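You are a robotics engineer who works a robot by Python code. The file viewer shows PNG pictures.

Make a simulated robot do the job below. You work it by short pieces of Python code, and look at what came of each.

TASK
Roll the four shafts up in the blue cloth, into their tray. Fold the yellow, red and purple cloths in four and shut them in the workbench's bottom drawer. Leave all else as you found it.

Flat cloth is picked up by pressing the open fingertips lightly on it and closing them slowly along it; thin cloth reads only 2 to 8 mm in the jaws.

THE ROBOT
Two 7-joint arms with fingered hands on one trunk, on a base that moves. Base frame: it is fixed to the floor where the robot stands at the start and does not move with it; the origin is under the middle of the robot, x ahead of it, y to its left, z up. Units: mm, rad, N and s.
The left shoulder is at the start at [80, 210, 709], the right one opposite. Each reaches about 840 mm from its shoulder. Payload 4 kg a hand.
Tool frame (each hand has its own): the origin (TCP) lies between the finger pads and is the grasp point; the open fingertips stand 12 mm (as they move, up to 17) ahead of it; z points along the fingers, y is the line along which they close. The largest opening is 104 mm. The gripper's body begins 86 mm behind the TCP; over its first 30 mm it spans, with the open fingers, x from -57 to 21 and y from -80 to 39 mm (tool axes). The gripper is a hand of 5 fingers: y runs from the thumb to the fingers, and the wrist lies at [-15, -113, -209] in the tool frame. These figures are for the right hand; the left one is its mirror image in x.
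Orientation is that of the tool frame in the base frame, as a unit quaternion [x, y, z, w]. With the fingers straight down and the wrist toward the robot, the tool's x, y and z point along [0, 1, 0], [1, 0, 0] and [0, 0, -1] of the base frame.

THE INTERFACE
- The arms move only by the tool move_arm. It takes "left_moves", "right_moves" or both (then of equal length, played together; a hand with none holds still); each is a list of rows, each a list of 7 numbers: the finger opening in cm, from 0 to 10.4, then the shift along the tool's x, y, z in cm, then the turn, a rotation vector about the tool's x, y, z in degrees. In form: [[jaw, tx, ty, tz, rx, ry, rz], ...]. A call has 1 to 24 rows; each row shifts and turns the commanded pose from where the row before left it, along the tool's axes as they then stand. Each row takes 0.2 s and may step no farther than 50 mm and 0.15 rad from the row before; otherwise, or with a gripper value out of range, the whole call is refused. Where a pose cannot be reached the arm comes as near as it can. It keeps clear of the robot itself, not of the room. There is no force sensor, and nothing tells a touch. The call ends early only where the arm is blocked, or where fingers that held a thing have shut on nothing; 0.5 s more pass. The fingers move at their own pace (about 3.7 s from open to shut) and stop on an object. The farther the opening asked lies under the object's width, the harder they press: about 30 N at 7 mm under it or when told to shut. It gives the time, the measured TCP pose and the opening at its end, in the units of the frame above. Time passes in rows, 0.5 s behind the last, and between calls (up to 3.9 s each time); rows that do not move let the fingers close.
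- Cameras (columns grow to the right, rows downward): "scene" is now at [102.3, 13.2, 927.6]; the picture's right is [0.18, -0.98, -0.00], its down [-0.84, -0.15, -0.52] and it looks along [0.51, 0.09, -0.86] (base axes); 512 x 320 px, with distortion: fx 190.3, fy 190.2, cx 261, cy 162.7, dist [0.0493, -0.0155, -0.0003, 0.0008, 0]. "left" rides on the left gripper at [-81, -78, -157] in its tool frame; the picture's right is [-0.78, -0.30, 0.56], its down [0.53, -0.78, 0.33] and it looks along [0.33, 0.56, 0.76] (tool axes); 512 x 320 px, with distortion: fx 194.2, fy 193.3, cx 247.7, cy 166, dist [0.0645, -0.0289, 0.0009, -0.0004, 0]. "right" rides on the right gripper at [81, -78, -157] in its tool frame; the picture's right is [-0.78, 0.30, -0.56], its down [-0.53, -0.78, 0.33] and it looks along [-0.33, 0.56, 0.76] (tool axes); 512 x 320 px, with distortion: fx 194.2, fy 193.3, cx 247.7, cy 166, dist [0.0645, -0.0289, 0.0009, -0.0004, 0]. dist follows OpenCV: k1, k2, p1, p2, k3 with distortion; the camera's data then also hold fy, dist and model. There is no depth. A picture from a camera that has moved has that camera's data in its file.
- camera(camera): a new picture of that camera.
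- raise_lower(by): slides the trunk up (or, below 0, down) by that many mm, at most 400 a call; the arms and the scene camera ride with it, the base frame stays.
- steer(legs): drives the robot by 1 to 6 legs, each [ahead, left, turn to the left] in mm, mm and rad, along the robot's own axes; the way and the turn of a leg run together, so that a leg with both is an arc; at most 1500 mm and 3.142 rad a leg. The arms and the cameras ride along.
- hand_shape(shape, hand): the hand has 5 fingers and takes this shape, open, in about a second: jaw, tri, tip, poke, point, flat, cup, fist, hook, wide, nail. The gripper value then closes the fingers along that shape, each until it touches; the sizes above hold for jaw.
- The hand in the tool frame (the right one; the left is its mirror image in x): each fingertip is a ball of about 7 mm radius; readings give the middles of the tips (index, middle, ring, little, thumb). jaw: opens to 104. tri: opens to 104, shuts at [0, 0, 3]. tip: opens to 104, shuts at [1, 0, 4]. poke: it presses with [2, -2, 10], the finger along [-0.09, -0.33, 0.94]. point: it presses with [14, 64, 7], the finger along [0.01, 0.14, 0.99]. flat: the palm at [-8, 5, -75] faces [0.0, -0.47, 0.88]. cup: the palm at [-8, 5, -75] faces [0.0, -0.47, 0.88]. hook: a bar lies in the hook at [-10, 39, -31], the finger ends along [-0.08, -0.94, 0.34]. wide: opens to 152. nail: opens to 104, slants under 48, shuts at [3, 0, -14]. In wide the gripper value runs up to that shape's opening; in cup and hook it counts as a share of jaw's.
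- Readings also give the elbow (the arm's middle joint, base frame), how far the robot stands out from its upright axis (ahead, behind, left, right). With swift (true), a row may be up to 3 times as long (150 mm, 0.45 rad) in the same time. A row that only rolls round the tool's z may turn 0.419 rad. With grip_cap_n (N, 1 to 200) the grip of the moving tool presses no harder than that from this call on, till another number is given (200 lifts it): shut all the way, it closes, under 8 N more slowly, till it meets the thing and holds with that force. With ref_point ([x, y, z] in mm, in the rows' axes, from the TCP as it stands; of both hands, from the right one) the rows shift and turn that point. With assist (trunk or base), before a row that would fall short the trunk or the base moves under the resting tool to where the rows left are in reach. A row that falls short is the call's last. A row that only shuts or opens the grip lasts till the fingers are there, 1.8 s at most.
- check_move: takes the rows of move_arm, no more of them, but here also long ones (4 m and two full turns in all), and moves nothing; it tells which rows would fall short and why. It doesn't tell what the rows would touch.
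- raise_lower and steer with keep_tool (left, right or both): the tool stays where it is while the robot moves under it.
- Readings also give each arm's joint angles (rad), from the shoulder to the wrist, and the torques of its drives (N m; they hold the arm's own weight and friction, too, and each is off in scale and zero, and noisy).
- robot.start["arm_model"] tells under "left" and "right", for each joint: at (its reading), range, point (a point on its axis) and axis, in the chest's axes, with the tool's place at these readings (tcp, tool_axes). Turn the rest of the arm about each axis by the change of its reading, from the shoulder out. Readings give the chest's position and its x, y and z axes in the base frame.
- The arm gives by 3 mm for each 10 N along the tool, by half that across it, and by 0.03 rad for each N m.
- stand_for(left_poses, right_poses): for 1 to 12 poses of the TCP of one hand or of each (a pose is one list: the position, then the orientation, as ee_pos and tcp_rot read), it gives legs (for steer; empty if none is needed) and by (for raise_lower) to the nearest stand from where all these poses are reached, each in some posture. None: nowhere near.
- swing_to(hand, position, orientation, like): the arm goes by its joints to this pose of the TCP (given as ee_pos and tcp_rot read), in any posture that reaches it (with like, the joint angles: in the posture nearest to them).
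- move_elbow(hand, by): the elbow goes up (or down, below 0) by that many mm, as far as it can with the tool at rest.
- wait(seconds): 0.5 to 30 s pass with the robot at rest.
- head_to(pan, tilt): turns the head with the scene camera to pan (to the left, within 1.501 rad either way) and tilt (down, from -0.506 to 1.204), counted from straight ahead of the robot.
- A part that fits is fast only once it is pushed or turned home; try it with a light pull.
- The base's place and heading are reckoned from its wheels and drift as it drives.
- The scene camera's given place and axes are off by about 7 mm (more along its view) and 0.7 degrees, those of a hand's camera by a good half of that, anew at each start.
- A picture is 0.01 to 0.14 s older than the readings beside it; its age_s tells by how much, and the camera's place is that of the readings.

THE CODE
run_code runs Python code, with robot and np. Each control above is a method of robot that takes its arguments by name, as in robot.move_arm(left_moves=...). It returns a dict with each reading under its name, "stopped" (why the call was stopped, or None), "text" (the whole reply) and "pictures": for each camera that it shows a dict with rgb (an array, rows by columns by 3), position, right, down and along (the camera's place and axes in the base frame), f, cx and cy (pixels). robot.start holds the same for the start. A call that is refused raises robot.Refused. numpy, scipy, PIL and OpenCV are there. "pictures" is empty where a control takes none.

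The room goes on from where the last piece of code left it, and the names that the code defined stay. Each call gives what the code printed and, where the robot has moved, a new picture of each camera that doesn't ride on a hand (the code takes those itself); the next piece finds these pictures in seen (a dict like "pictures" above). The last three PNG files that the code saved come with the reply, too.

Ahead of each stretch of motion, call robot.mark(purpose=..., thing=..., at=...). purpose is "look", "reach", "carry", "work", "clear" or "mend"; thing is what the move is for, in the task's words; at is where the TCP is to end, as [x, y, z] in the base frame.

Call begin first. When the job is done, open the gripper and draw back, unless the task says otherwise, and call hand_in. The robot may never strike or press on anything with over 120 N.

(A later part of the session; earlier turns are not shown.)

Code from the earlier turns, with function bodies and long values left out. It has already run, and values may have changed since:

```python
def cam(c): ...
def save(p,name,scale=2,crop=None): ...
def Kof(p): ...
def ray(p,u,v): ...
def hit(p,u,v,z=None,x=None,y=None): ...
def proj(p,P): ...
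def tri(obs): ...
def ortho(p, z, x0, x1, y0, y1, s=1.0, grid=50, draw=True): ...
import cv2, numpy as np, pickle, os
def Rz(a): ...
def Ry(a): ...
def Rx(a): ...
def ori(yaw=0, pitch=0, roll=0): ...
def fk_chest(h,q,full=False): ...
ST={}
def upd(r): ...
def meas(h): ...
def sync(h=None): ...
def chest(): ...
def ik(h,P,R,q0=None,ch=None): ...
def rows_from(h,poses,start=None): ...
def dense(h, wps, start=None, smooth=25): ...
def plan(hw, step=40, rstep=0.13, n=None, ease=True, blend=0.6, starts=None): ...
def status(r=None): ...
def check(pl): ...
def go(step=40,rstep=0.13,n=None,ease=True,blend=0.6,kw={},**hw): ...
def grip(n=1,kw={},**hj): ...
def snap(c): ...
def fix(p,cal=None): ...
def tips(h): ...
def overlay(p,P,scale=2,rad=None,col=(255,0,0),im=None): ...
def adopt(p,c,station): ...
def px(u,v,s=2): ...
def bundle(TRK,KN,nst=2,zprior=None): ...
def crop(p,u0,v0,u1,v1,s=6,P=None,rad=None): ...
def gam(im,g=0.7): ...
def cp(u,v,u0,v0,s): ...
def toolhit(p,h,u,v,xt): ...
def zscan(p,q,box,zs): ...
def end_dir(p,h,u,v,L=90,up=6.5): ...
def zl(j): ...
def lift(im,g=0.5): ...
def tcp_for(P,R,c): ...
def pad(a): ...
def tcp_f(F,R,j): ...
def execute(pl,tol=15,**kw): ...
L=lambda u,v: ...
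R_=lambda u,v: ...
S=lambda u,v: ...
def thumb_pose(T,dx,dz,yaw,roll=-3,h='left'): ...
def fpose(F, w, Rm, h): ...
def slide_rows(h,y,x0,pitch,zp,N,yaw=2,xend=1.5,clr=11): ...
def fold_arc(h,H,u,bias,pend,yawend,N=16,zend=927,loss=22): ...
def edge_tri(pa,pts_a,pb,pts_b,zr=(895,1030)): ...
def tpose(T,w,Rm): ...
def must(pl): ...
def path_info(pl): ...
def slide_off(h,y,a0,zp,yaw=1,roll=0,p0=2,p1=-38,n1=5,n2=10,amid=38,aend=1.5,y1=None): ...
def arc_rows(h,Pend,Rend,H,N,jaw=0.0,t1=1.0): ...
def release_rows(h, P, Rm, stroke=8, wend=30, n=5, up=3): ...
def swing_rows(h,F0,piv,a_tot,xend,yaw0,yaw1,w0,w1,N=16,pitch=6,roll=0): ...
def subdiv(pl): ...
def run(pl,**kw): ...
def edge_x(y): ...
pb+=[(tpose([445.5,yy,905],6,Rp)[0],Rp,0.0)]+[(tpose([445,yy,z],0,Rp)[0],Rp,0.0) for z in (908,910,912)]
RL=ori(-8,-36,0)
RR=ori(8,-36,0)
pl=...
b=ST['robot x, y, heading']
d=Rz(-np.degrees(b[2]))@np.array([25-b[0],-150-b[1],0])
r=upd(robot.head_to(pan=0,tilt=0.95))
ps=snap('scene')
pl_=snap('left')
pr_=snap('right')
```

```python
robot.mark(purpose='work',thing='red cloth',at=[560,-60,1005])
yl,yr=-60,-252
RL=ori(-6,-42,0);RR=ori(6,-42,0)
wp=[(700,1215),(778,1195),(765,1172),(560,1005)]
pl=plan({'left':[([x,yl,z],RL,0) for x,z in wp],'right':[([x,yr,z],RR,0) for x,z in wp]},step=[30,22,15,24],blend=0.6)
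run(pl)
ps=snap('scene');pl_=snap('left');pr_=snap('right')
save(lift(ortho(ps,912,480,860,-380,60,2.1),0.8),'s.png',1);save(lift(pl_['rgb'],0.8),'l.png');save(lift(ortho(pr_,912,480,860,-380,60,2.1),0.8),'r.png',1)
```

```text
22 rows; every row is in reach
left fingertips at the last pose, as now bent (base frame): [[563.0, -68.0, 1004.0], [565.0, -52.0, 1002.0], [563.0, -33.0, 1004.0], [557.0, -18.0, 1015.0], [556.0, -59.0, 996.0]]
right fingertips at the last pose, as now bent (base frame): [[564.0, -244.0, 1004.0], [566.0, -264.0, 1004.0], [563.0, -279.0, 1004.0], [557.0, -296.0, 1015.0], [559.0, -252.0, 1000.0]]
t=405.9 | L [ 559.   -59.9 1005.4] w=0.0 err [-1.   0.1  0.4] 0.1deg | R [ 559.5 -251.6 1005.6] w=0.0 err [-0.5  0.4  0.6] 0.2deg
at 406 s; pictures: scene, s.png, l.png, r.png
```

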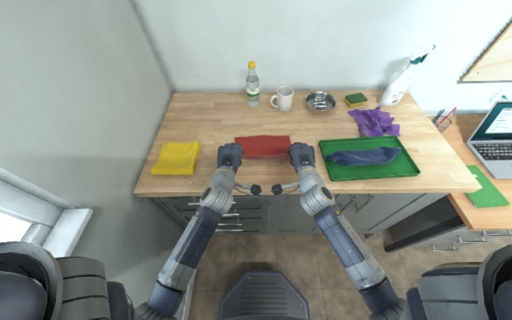

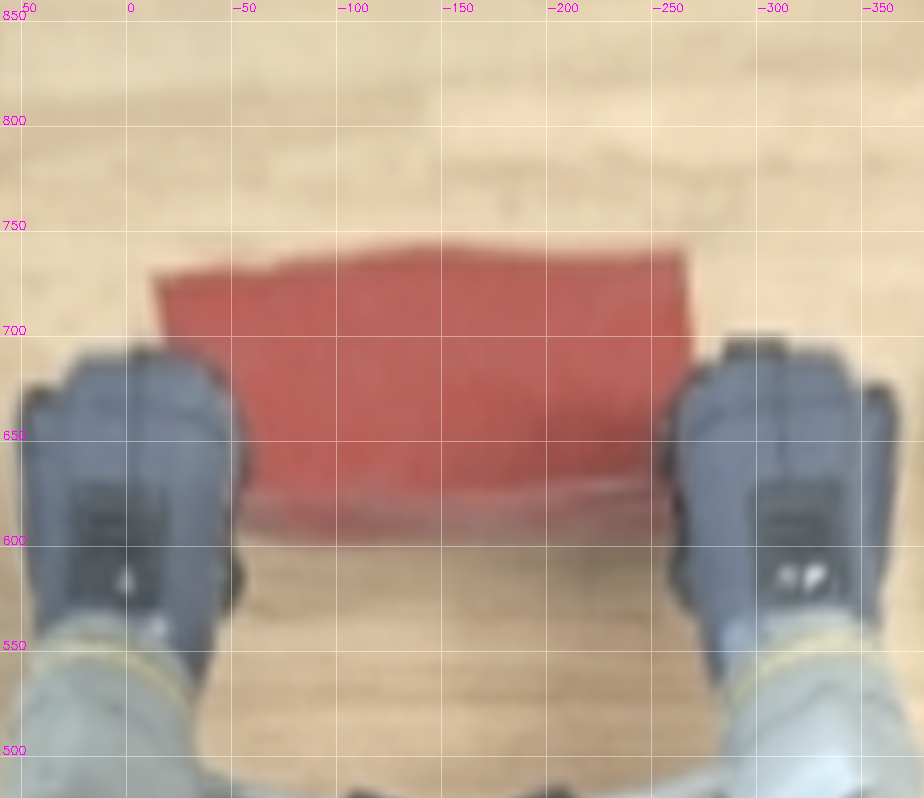

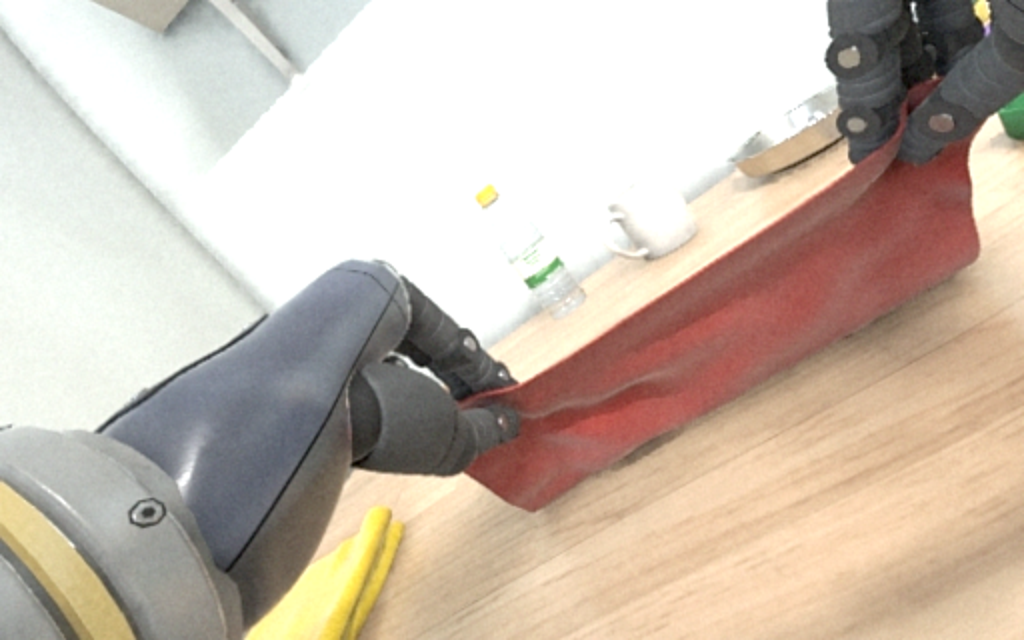

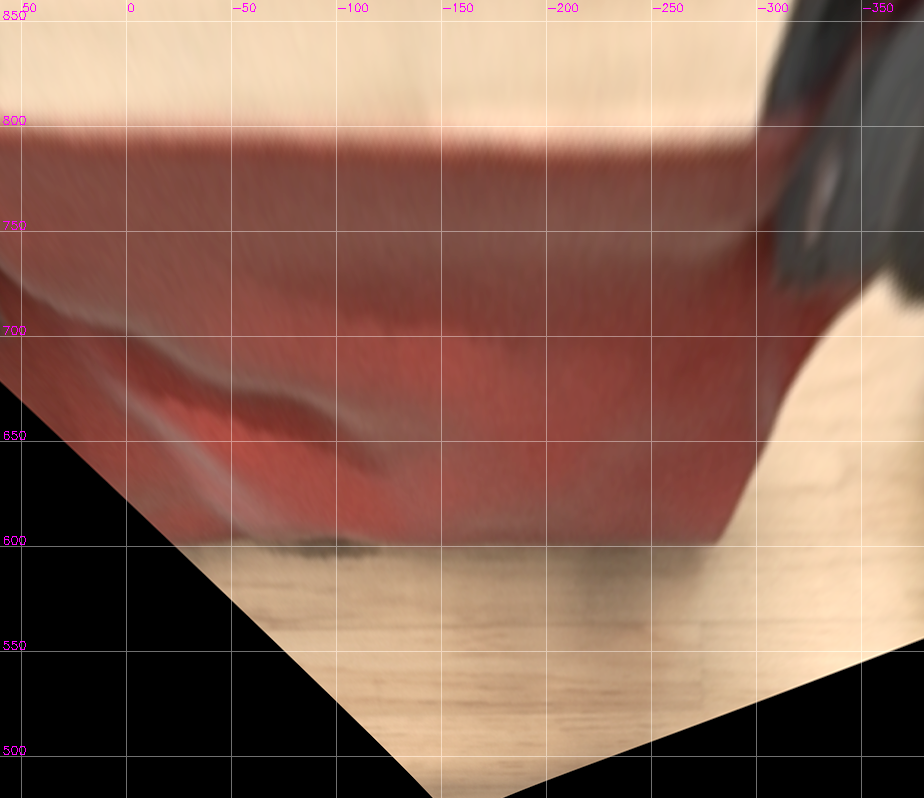

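```python
robot.mark(purpose='work',thing='red cloth',at=[702,-50,925])
pl=plan({'left':[([595,-57,1012],ori(-4,-34),0),([650,-53,992],ori(-3,-22),0),([692,-50,948],ori(-2,-10),0)],
         'right':[([600,-249,1014],ori(8,-34),0),([660,-245,994],ori(8,-22),0),([705,-241,948],ori(8,-10),0)]},step=20,blend=0.8)
run(pl)
ps=snap('scene');pl_=snap('left');pr_=snap('right')
save(lift(ortho(ps,912,540,800,-330,40,2.5),0.8),'s.png',1);save(lift(pl_['rgb'],0.8),'l.png');save(lift(pr_['rgb'],0.8),'r.png')
```

```text
10 rows; every row is in reach
left fingertips at the last pose, as now bent (base frame): [[694.0, -58.0, 944.0], [693.0, -41.0, 944.0], [693.0, -23.0, 947.0], [693.0, -8.0, 960.0], [683.0, -49.0, 943.0]]
right fingertips at the last pose, as now bent (base frame): [[707.0, -233.0, 945.0], [709.0, -253.0, 945.0], [709.0, -268.0, 947.0], [710.0, -284.0, 960.0], [701.0, -242.0, 944.0]]
t=408.6 | L [692.1 -49.8 948.2] w=0.0 err [0.1 0.2 0.2] 0.2deg | R [ 704.6 -240.5  948. ] w=0.0 err [-0.4  0.5  0. ] 0.3deg
at 409 s; pictures: scene, s.png, l.png, r.png
```

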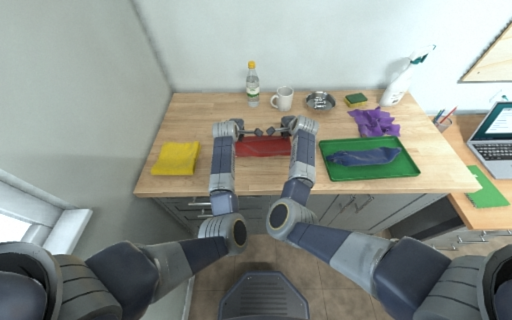

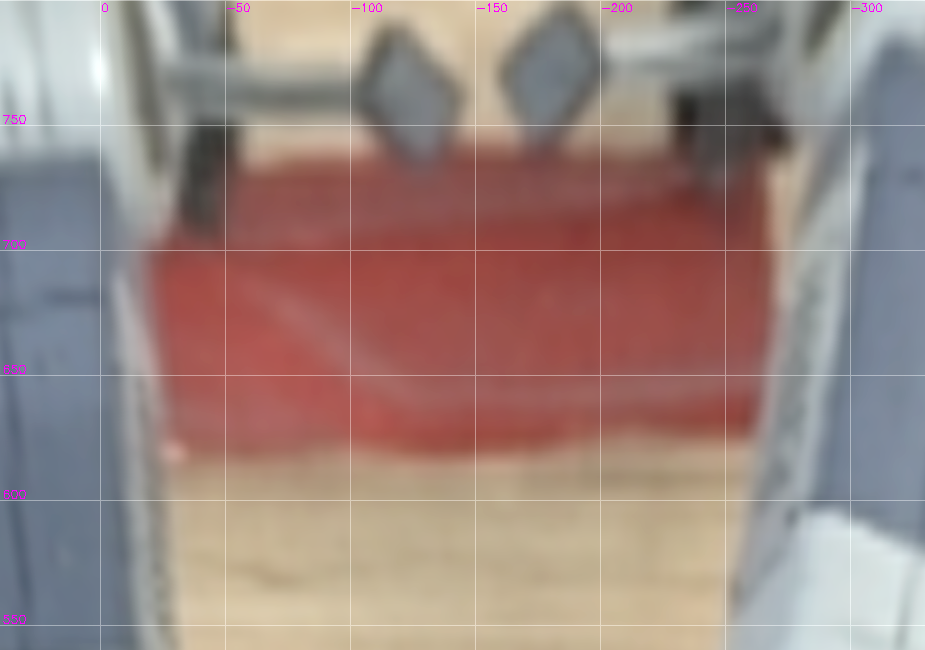

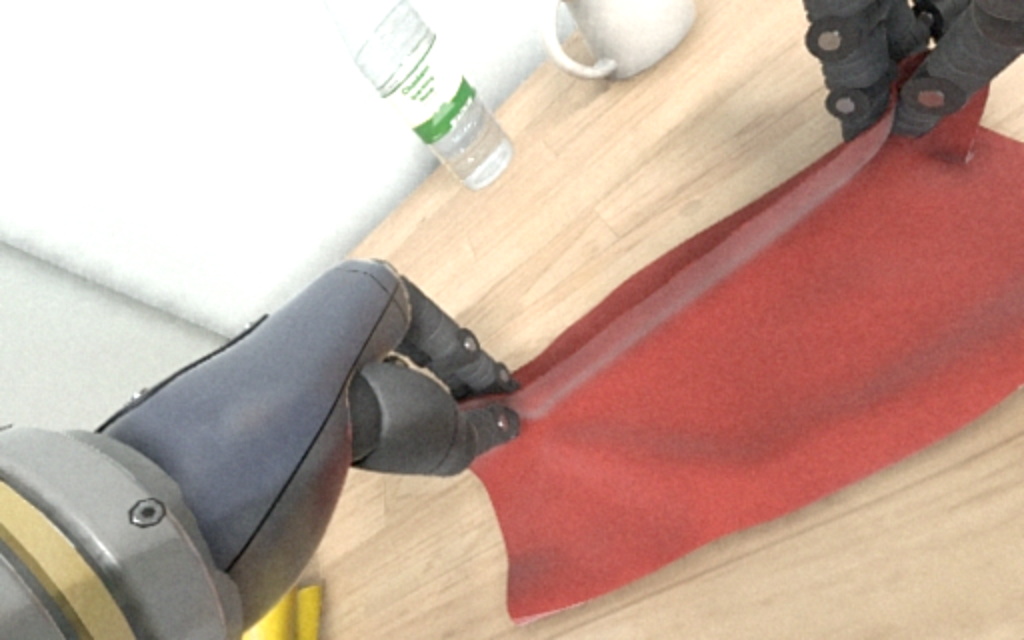

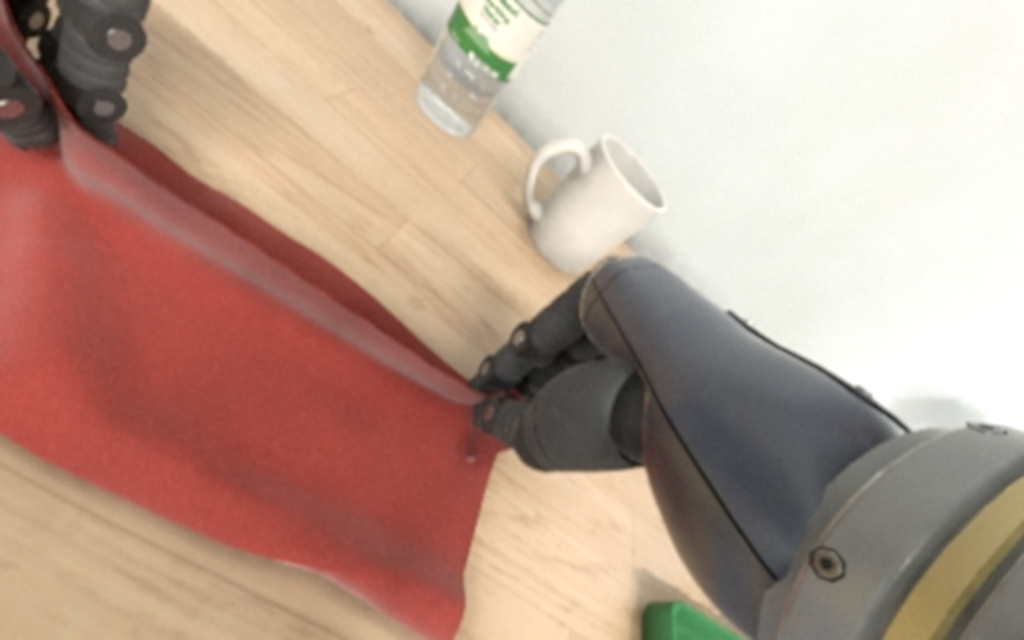

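```python
print('low edge',[np.round(hit(pl_,*px(*q),z=912),0)[:2] for q in [(520,369),(600,305),(680,243),(760,198)]],[np.round(hit(pr_,*px(*q),z=912),0)[:2] for q in [(120,123),(240,207),(340,277),(460,378)]])
print('top edge',[np.round(hit(pl_,*px(*q),z=955),0)[:2] for q in [(540,378),(640,306),(750,222),(840,150)]],[np.round(hit(pr_,*px(*q),z=955),0)[:2] for q in [(110,152),(240,240),(360,318),(460,382)]])
print('fold',[np.round(hit(pl_,*px(*q),z=916),0)[:2] for q in [(517,622),(700,548),(860,478),(1000,402)]],[np.round(hit(pr_,*px(*q),z=916),0)[:2] for q in [(10,440),(200,540),(425,638)]])
print('sides',[np.round(hit(pl_,*px(*q),z=z),0)[:2] for q,z in [((508,580),920),((490,495),930)]],[np.round(hit(pr_,*px(*q),z=z),0)[:2] for q,z in [((463,600),920),((487,490),930)]])
print('corner R',tri([(pl_,*px(969,160)),(pr_,*px(471,460))]))
```

```text
low edge [array([732., -52.]), array([ 739., -113.]), array([ 744., -166.]), array([ 738., -205.])] [array([730., -30.]), array([734., -86.]), array([ 737., -142.]), array([ 733., -230.])]
top edge [array([686., -78.]), array([ 689., -130.]), array([ 694., -178.]), array([ 699., -213.])] [array([684., -74.]), array([ 687., -118.]), array([ 691., -167.]), array([ 697., -217.])]
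fold [array([615., -13.]), array([614., -97.]), array([ 615., -151.]), array([ 618., -194.])] [array([ 611., -117.]), array([ 612., -176.]), array([ 619., -265.])]
sides [array([629., -16.]), array([662., -23.])] [array([ 635., -274.]), array([ 675., -262.])]
corner R (array([ 693.529, -255.932,  913.514]), array([0.7, 0.7]))
at 409 s; pictures: none, as the robot has not moved
```

```python
RL=ori(-1,-6,0);RR=ori(6,-6,0)
pl=plan({'left':[([710,-50,926],RL,0)],'right':[([715,-243,926],RR,0)]},n=3)
pl['left']+=release_rows('left',pl['left'][-1][0],RL,stroke=18,wend=32,n=6,up=2)
pl['right']+=release_rows('right',pl['right'][-1][0],RR,stroke=18,wend=32,n=6,up=2)
F0=np.array([668,-48,917.5]);Ra=ori(-78,6,-2)
p2=plan({'left':[(pl['left'][-1][0]+[4,0,35],RL,3.5),fpose(F0+[0,0,45],40,Ra,'left')],
         'right':[(pl['right'][-1][0]+[4,0,35],RR,3.5),([580,-400,1005],ori(45,-12),4.5)]},step=[14,35],starts={h:pl[h][-1] for h in pl})
for h in pl: pl[h]+=p2[h]
run(pl)
ps=snap('scene');pl_=snap('left');pr_=snap('right')
save(lift(ortho(ps,914,540,800,-330,40,2.5),0.8),'s.png',1);save(lift(ortho(pl_,914,540,800,-330,40,2.5),0.8),'l.png',1);save(lift(pr_['rgb'],0.8),'r.png')
```

```text
23 rows; every row is in reach
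left fingertips at the last pose, as now bent (base frame): [[656.0, -25.0, 965.0], [671.0, -21.0, 964.0], [689.0, -16.0, 967.0], [704.0, -16.0, 979.0], [661.0, -13.0, 966.0]]
right fingertips at the last pose, as now bent (base frame): [[578.0, -391.0, 1001.0], [591.0, -406.0, 1002.0], [599.0, -419.0, 1004.0], [609.0, -432.0, 1017.0], [578.0, -402.0, 1002.0]]
t=414.3 | L [663.1 -21.8 968.5] w=40.0 err [ 0.5  0.  -0.8] 0.2deg | R [ 580.  -400.1 1005. ] w=44.6 err [ 0.  -0.1  0. ] 0.1deg
at 414 s; pictures: scene, s.png, l.png, r.png
```

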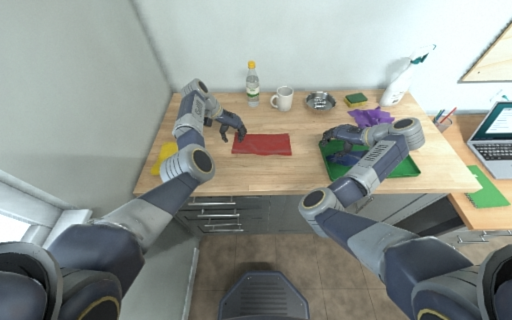

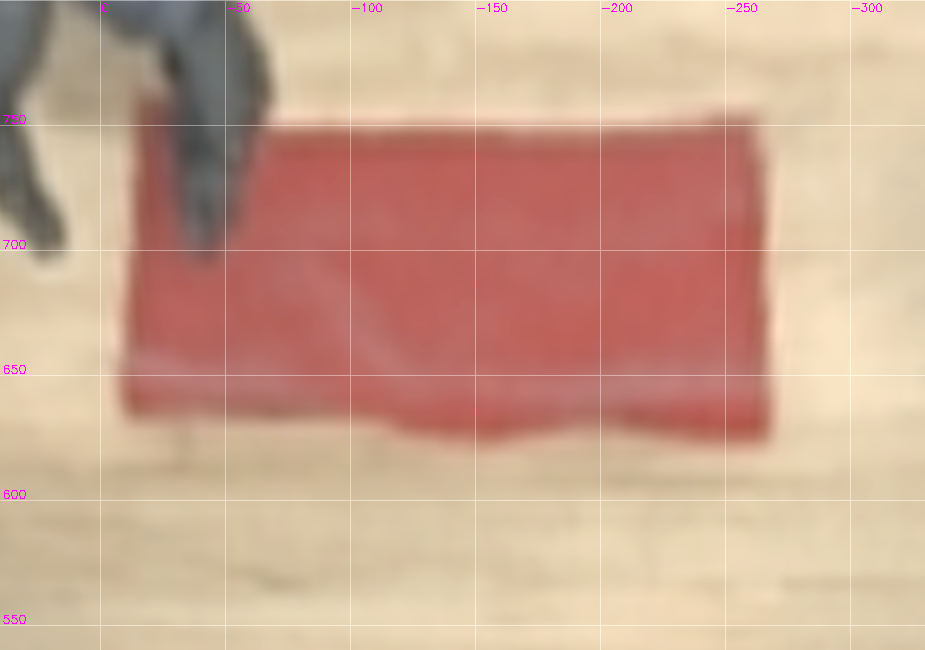

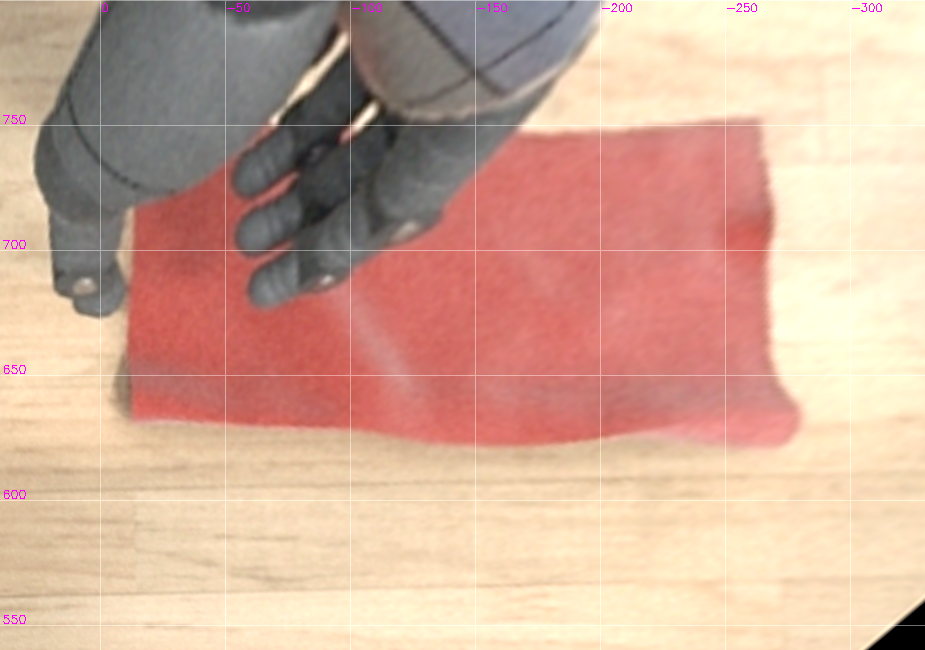

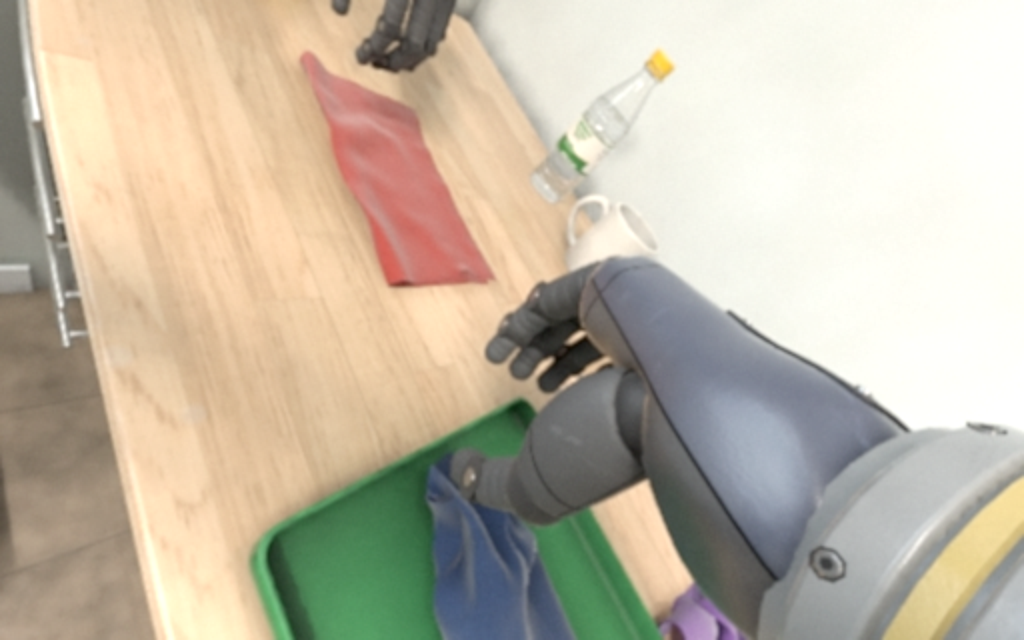

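```python
save(lift(crop(pr_,140,15,260,155,7),0.8),'r.png',1);save(lift(pl_['rgb'],0.9),'l.png');save(lift(ortho(pr_,914,540,800,-330,40,2.5),0.8),'s.png',1)
```

```text
at 414 s; pictures: r.png, l.png, s.png
```

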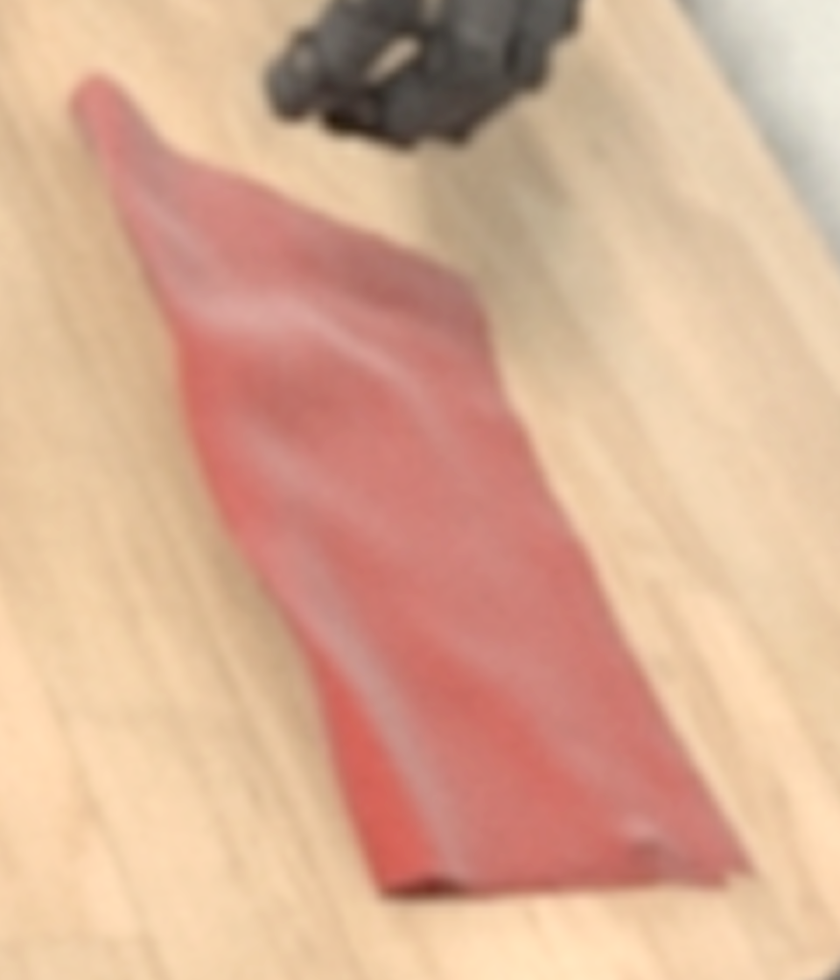

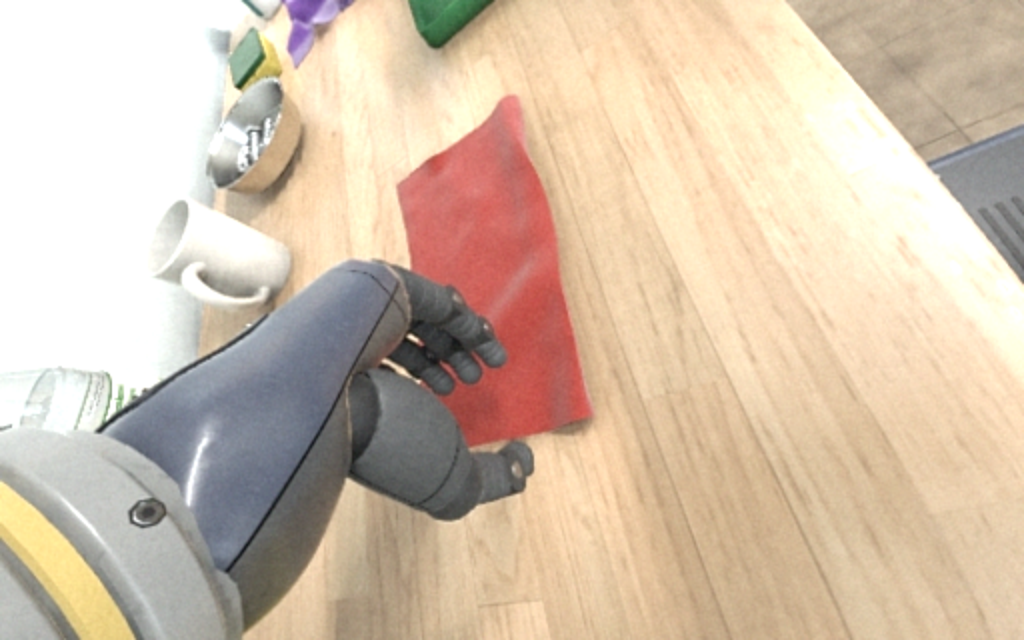

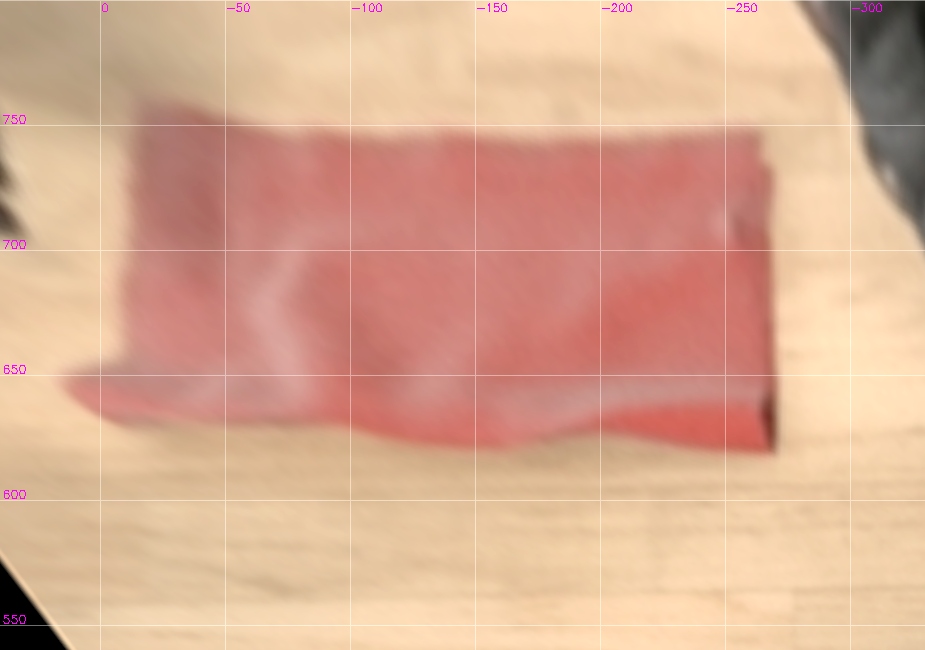

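```python
E=np.array([hit(pl_,*px(*q),z=907) for q in [(800,15),(930,165),(1020,270)]]);print(np.round(E,1))
Ra=ori(-80,6,0)
io=Ra@np.array([6.6,0,0])   # index is at tool x -6.6
ll=[fpose(np.array([x,-45,z])+io,40,Ra,'left') for x,z in [(652,948),(649,932),(648,924.8),(641,924.3),(633,924),(626,923.8),(625,928),(640,938),(668,940)]]
run({'left':ll})
ps=snap('scene');pl_=snap('left');pr_=snap('right')
save(lift(ortho(pr_,914,540,800,-330,40,2.5),0.8),'s.png',1);save(lift(ortho(pl_,914,540,800,-330,40,2.5),0.8),'l.png',1)
```

```text
[[ 455.6 -202.2  907. ]
 [ 453.   -83.8  907. ]
 [ 450.6  -26.1  907. ]]
9 rows; every row is in reach
left fingertips at the last pose, as now bent (base frame): [[668.0, -45.0, 940.0], [685.0, -42.0, 940.0], [702.0, -40.0, 944.0], [716.0, -40.0, 956.0], [665.0, 10.0, 947.0]]
t=416.8 | L [669.8 -17.8 947.1] w=40.0 err [-0.1 -0.3  0.3] 0.2deg | R [ 579.6 -400.1 1005.4] w=44.6 err [-0.4 -0.1  0.4] 0.1deg
at 417 s; pictures: scene, s.png, l.png
```

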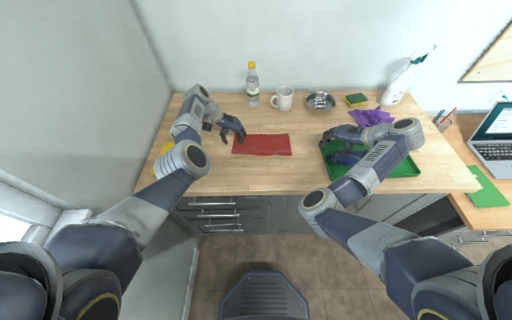

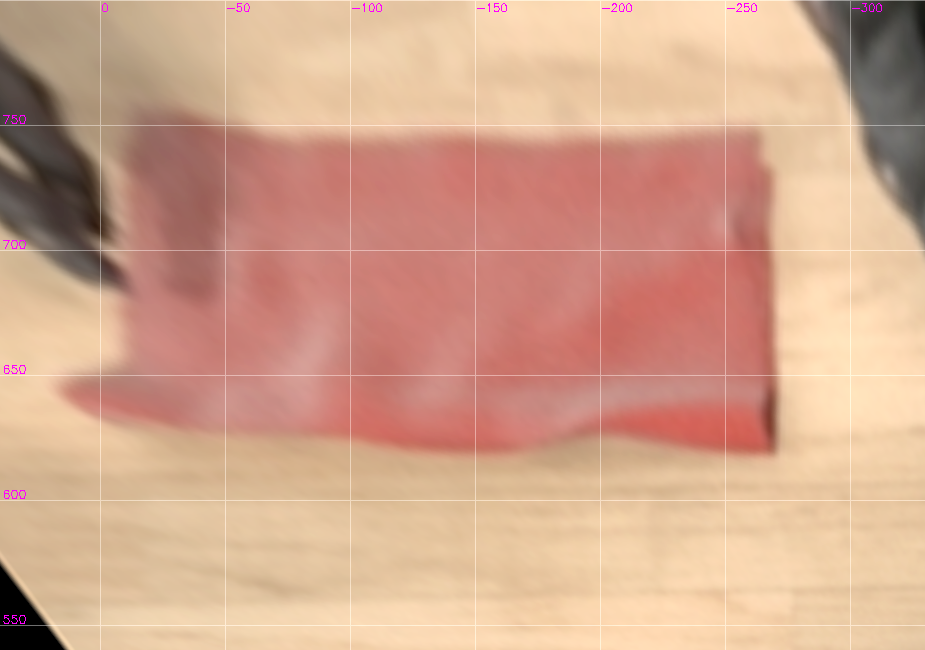

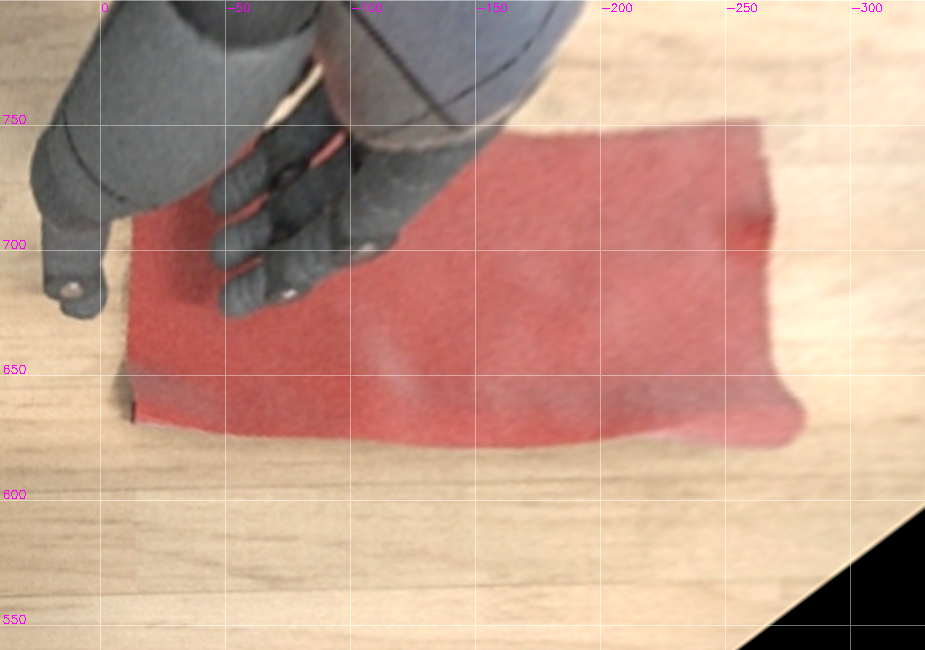

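```python
import inspect
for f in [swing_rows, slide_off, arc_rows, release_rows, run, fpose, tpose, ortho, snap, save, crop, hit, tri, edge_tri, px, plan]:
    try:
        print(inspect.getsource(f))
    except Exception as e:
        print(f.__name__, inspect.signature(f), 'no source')
status()
```

```text
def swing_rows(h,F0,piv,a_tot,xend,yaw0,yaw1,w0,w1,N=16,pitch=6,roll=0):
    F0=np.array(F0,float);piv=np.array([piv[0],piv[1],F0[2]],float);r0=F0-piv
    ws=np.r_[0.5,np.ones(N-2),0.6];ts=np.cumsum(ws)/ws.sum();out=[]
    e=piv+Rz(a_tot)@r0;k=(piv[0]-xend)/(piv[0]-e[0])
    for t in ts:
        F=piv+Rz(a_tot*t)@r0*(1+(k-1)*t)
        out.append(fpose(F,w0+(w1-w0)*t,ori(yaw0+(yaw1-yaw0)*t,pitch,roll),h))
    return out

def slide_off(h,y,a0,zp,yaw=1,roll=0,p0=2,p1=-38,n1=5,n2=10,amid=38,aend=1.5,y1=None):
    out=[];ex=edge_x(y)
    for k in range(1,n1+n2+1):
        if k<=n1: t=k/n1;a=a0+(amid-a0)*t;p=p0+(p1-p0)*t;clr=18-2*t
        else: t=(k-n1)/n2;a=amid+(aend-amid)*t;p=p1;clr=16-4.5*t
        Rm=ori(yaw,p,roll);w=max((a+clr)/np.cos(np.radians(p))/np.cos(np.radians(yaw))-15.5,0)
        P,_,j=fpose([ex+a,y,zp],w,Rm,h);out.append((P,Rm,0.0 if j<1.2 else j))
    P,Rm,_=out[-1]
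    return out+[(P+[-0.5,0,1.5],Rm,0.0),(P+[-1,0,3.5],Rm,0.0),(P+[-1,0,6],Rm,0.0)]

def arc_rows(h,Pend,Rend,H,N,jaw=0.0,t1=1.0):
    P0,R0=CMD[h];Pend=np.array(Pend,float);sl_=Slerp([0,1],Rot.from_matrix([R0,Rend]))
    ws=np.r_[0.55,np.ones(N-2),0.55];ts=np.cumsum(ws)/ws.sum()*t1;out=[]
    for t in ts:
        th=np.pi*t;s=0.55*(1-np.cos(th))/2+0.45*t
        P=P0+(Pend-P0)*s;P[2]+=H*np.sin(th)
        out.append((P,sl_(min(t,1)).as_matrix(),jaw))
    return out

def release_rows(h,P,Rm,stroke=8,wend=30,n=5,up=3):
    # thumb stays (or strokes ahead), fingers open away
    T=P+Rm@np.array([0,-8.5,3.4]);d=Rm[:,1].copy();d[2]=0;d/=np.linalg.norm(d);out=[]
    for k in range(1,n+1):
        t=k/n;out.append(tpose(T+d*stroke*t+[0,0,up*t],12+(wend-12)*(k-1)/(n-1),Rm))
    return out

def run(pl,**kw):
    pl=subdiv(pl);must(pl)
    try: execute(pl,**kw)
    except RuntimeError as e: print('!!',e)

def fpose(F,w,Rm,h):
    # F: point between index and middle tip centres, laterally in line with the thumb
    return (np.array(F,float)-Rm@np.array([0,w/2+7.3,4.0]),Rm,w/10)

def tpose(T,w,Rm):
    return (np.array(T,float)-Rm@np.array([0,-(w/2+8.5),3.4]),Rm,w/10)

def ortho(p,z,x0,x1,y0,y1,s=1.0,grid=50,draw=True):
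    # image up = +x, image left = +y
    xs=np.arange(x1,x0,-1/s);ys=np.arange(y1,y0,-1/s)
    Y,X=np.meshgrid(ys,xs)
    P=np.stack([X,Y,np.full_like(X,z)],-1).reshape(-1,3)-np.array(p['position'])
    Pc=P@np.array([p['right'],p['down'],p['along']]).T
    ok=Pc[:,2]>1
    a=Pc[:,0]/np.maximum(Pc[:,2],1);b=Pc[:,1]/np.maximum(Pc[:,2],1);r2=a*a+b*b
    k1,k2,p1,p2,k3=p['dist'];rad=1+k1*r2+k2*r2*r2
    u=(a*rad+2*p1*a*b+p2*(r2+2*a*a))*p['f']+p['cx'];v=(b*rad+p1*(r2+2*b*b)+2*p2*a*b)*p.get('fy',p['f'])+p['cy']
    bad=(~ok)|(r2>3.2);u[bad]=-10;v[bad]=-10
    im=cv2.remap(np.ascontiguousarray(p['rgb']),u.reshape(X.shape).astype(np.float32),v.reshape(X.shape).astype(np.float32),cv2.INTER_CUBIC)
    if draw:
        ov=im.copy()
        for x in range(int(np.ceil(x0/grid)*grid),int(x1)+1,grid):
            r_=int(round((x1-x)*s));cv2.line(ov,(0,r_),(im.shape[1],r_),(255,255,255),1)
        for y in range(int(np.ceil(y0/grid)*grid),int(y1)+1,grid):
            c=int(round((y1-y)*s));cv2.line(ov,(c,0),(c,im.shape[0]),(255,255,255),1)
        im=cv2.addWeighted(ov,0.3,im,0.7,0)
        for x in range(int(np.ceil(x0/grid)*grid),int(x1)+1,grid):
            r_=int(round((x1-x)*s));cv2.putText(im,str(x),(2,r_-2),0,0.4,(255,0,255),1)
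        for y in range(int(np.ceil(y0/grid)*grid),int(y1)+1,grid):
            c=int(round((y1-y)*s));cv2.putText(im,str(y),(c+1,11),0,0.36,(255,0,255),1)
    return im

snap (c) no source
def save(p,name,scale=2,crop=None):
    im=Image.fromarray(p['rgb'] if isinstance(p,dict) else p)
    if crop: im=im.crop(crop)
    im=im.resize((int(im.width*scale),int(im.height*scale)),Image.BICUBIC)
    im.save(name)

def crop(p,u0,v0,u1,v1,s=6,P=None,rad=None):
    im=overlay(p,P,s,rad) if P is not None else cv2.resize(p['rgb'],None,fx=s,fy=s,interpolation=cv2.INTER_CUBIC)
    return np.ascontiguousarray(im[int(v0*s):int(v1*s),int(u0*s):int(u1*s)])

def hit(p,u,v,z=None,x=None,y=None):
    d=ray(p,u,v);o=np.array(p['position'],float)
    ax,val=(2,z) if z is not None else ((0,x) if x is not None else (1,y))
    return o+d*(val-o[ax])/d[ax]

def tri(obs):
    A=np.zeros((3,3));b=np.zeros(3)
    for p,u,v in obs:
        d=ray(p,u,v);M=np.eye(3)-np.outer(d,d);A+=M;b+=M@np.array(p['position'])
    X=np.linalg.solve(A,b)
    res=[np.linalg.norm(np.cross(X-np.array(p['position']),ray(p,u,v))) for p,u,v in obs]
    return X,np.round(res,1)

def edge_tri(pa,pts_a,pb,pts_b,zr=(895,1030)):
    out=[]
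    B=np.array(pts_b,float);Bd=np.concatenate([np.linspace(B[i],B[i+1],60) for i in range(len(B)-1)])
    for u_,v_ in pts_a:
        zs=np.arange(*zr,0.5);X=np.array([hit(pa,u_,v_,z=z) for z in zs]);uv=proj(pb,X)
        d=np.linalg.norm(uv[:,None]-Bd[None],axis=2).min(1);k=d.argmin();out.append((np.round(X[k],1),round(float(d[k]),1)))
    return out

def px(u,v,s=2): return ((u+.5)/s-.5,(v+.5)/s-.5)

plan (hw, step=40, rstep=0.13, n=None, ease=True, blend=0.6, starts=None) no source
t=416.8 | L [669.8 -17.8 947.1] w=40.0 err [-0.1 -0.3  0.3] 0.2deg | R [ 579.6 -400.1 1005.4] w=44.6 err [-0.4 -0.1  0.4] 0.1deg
at 417 s; pictures: none, as the robot has not moved
```

```python
def edge_x(y): return 450.5-0.025*y
ps=snap('scene');pL=snap('left');pR=snap('right')
save(ps,'a.png',2)
save(ortho(ps,912,420,900,-520,350,s=1.3),'b.png',1)
save(np.vstack([pL['rgb'],pR['rgb']]),'c.png',2)
print(ps['position'])
```

```text
[ 124.663 -146.667 1558.814]
at 417 s; pictures: a.png, b.png, c.png
```

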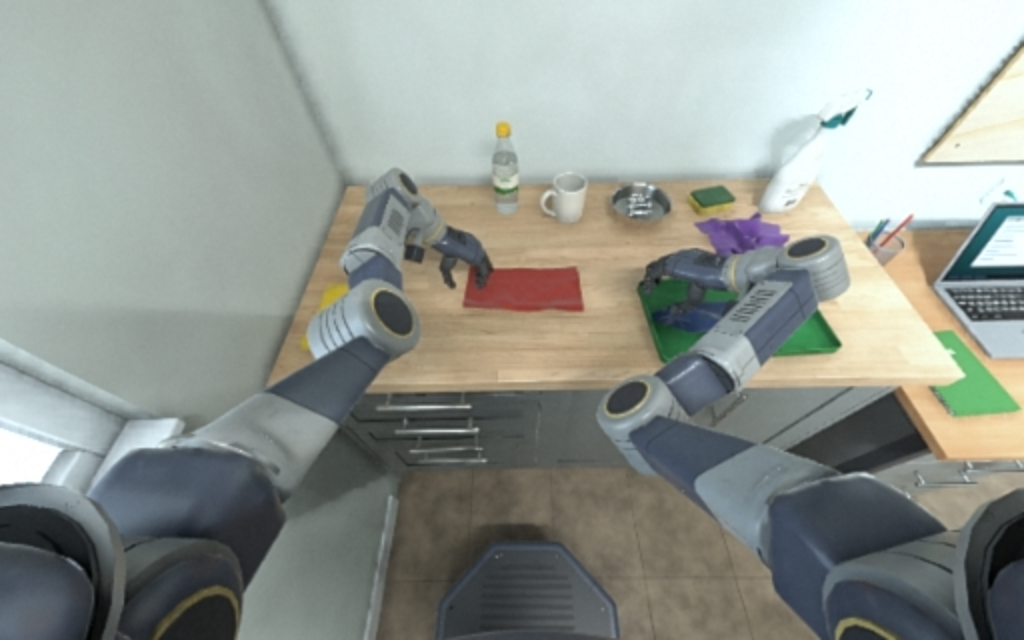

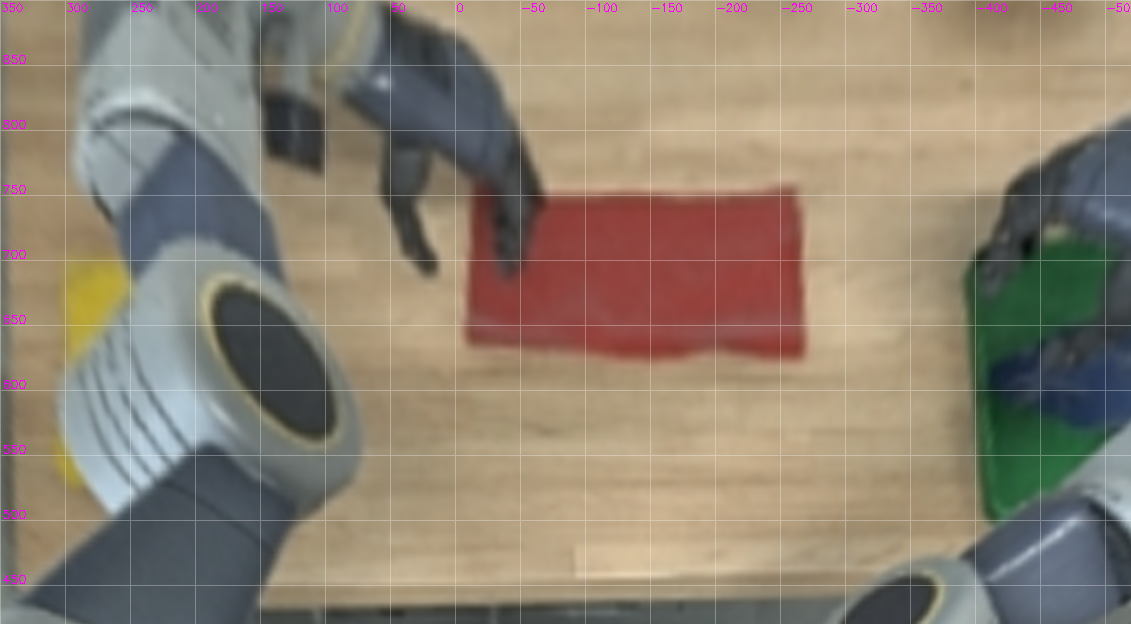

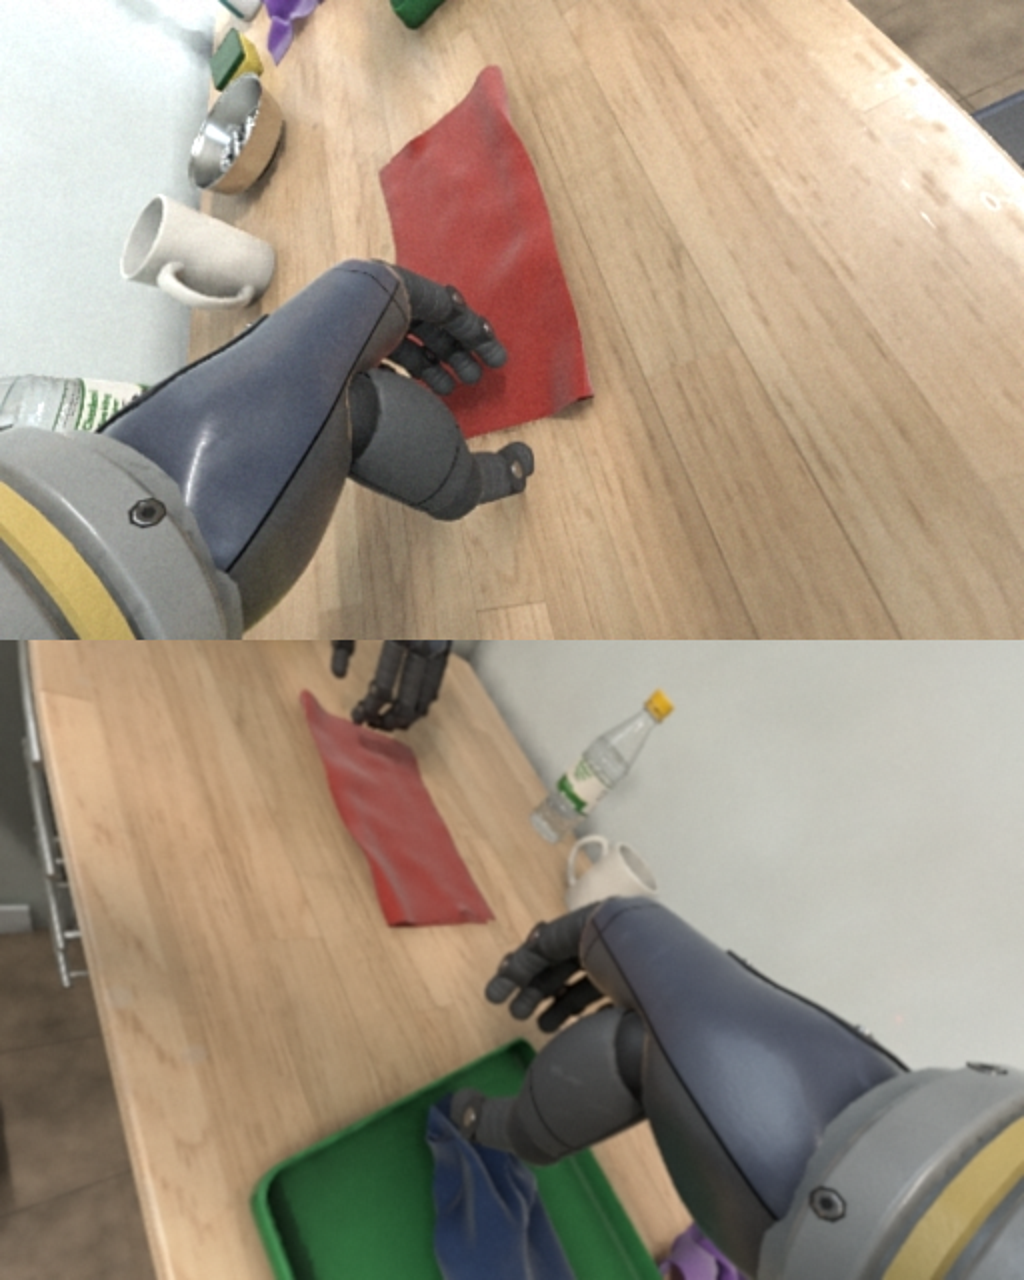

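```python
F0=(682,-48,917.5)
dn=[fpose((682,-47,930),41,ori(-80,6,-1),'left'),fpose((682,-48,921),42,ori(-80,6,-2),'left'),fpose(F0,42,ori(-80,6,-2),'left')]
sw=swing_rows('left',F0,(685,-202),90,edge_x(-205)+40,-80,9,42,46,N=18,roll=-2)
pl={'left':dn+sw}
print(len(pl['left']), sw[-1][0])
try:
    print(check(subdiv(pl)))
except Exception as e: print(e)
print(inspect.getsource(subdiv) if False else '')
```

```text
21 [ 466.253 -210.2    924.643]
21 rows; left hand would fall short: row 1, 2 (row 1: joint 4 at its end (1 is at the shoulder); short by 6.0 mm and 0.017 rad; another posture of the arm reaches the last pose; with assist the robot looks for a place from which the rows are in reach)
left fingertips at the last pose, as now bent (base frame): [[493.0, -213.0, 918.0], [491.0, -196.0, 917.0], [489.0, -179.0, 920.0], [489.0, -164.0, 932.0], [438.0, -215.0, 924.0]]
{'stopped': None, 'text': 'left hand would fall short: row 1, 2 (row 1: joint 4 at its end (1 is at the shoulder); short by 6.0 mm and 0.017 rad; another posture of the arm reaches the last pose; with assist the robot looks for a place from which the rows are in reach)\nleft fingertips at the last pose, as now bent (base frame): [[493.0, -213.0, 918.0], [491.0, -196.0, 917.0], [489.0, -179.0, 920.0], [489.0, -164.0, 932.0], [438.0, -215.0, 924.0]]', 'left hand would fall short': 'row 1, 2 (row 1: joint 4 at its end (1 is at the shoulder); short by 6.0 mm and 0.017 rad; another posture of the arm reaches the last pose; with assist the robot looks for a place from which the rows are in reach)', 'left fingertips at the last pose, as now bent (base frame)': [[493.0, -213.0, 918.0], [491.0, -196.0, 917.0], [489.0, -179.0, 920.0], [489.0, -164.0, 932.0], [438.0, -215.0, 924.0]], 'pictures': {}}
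at 417 s; pictures: scene
```

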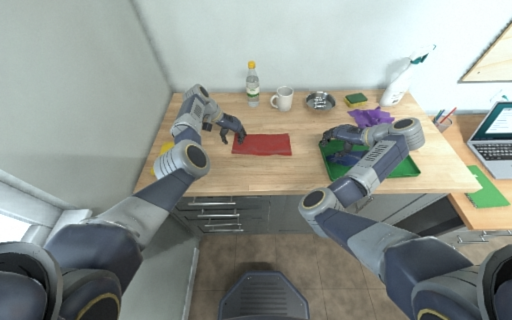

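```python
for p0,r0 in [(2,-2),(0,-2),(3,0),(2,0)]:
    F0=(682,-48,917.5)
    dn=[fpose((682,-47,931),41,ori(-80,(6+p0)/2,r0/2),'left'),fpose((682,-48,921),42,ori(-80,p0,r0),'left'),fpose(F0,42,ori(-80,p0,r0),'left')]
    sw=swing_rows('left',F0,(685,-202),90,edge_x(-205)+40,-80,9,42,46,N=18,pitch=p0,roll=r0)
    r=check(subdiv({'left':dn+sw}))
    print(p0,r0)
```

```text
21 rows; left hand would fall short: row 1, 2 (row 1: joint 4 at its end (1 is at the shoulder); short by 6.0 mm and 0.017 rad; another posture of the arm reaches the last pose; with assist the robot looks for a place from which the rows are in reach)
left fingertips at the last pose, as now bent (base frame): [[493.0, -212.0, 918.0], [490.0, -196.0, 917.0], [488.0, -178.0, 920.0], [487.0, -164.0, 932.0], [437.0, -215.0, 920.0]]
2 -2
21 rows; left hand would fall short: row 1, 2, 21 (row 1: joint 4 at its end (1 is at the shoulder); short by 6.0 mm and 0.017 rad; another posture of the arm reaches the last pose; with assist the robot looks for a place from which the rows are in reach)
left fingertips at the last pose, as now bent (base frame): [[493.0, -212.0, 918.0], [490.0, -195.0, 917.0], [488.0, -178.0, 920.0], [487.0, -164.0, 932.0], [437.0, -215.0, 918.0]]
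0 -2
21 rows; left hand would fall short: row 2 (row 2: joint 4 at its end (1 is at the shoulder); short by 11.0 mm and 0.035 rad; another posture of the arm reaches the last pose; with assist the robot looks for a place from which the rows are in reach)
left fingertips at the last pose, as now bent (base frame): [[493.0, -212.0, 917.0], [491.0, -196.0, 917.0], [489.0, -179.0, 921.0], [489.0, -165.0, 933.0], [438.0, -215.0, 921.0]]
3 0
21 rows; left hand would fall short: row 2 (row 2: joint 4 at its end (1 is at the shoulder); short by 12.0 mm and 0.035 rad; another posture of the arm reaches the last pose; with assist the robot looks for a place from which the rows are in reach)
left fingertips at the last pose, as now bent (base frame): [[493.0, -212.0, 918.0], [491.0, -196.0, 918.0], [489.0, -179.0, 922.0], [488.0, -164.0, 934.0], [438.0, -215.0, 921.0]]
2 0
at 417 s; pictures: scene
```

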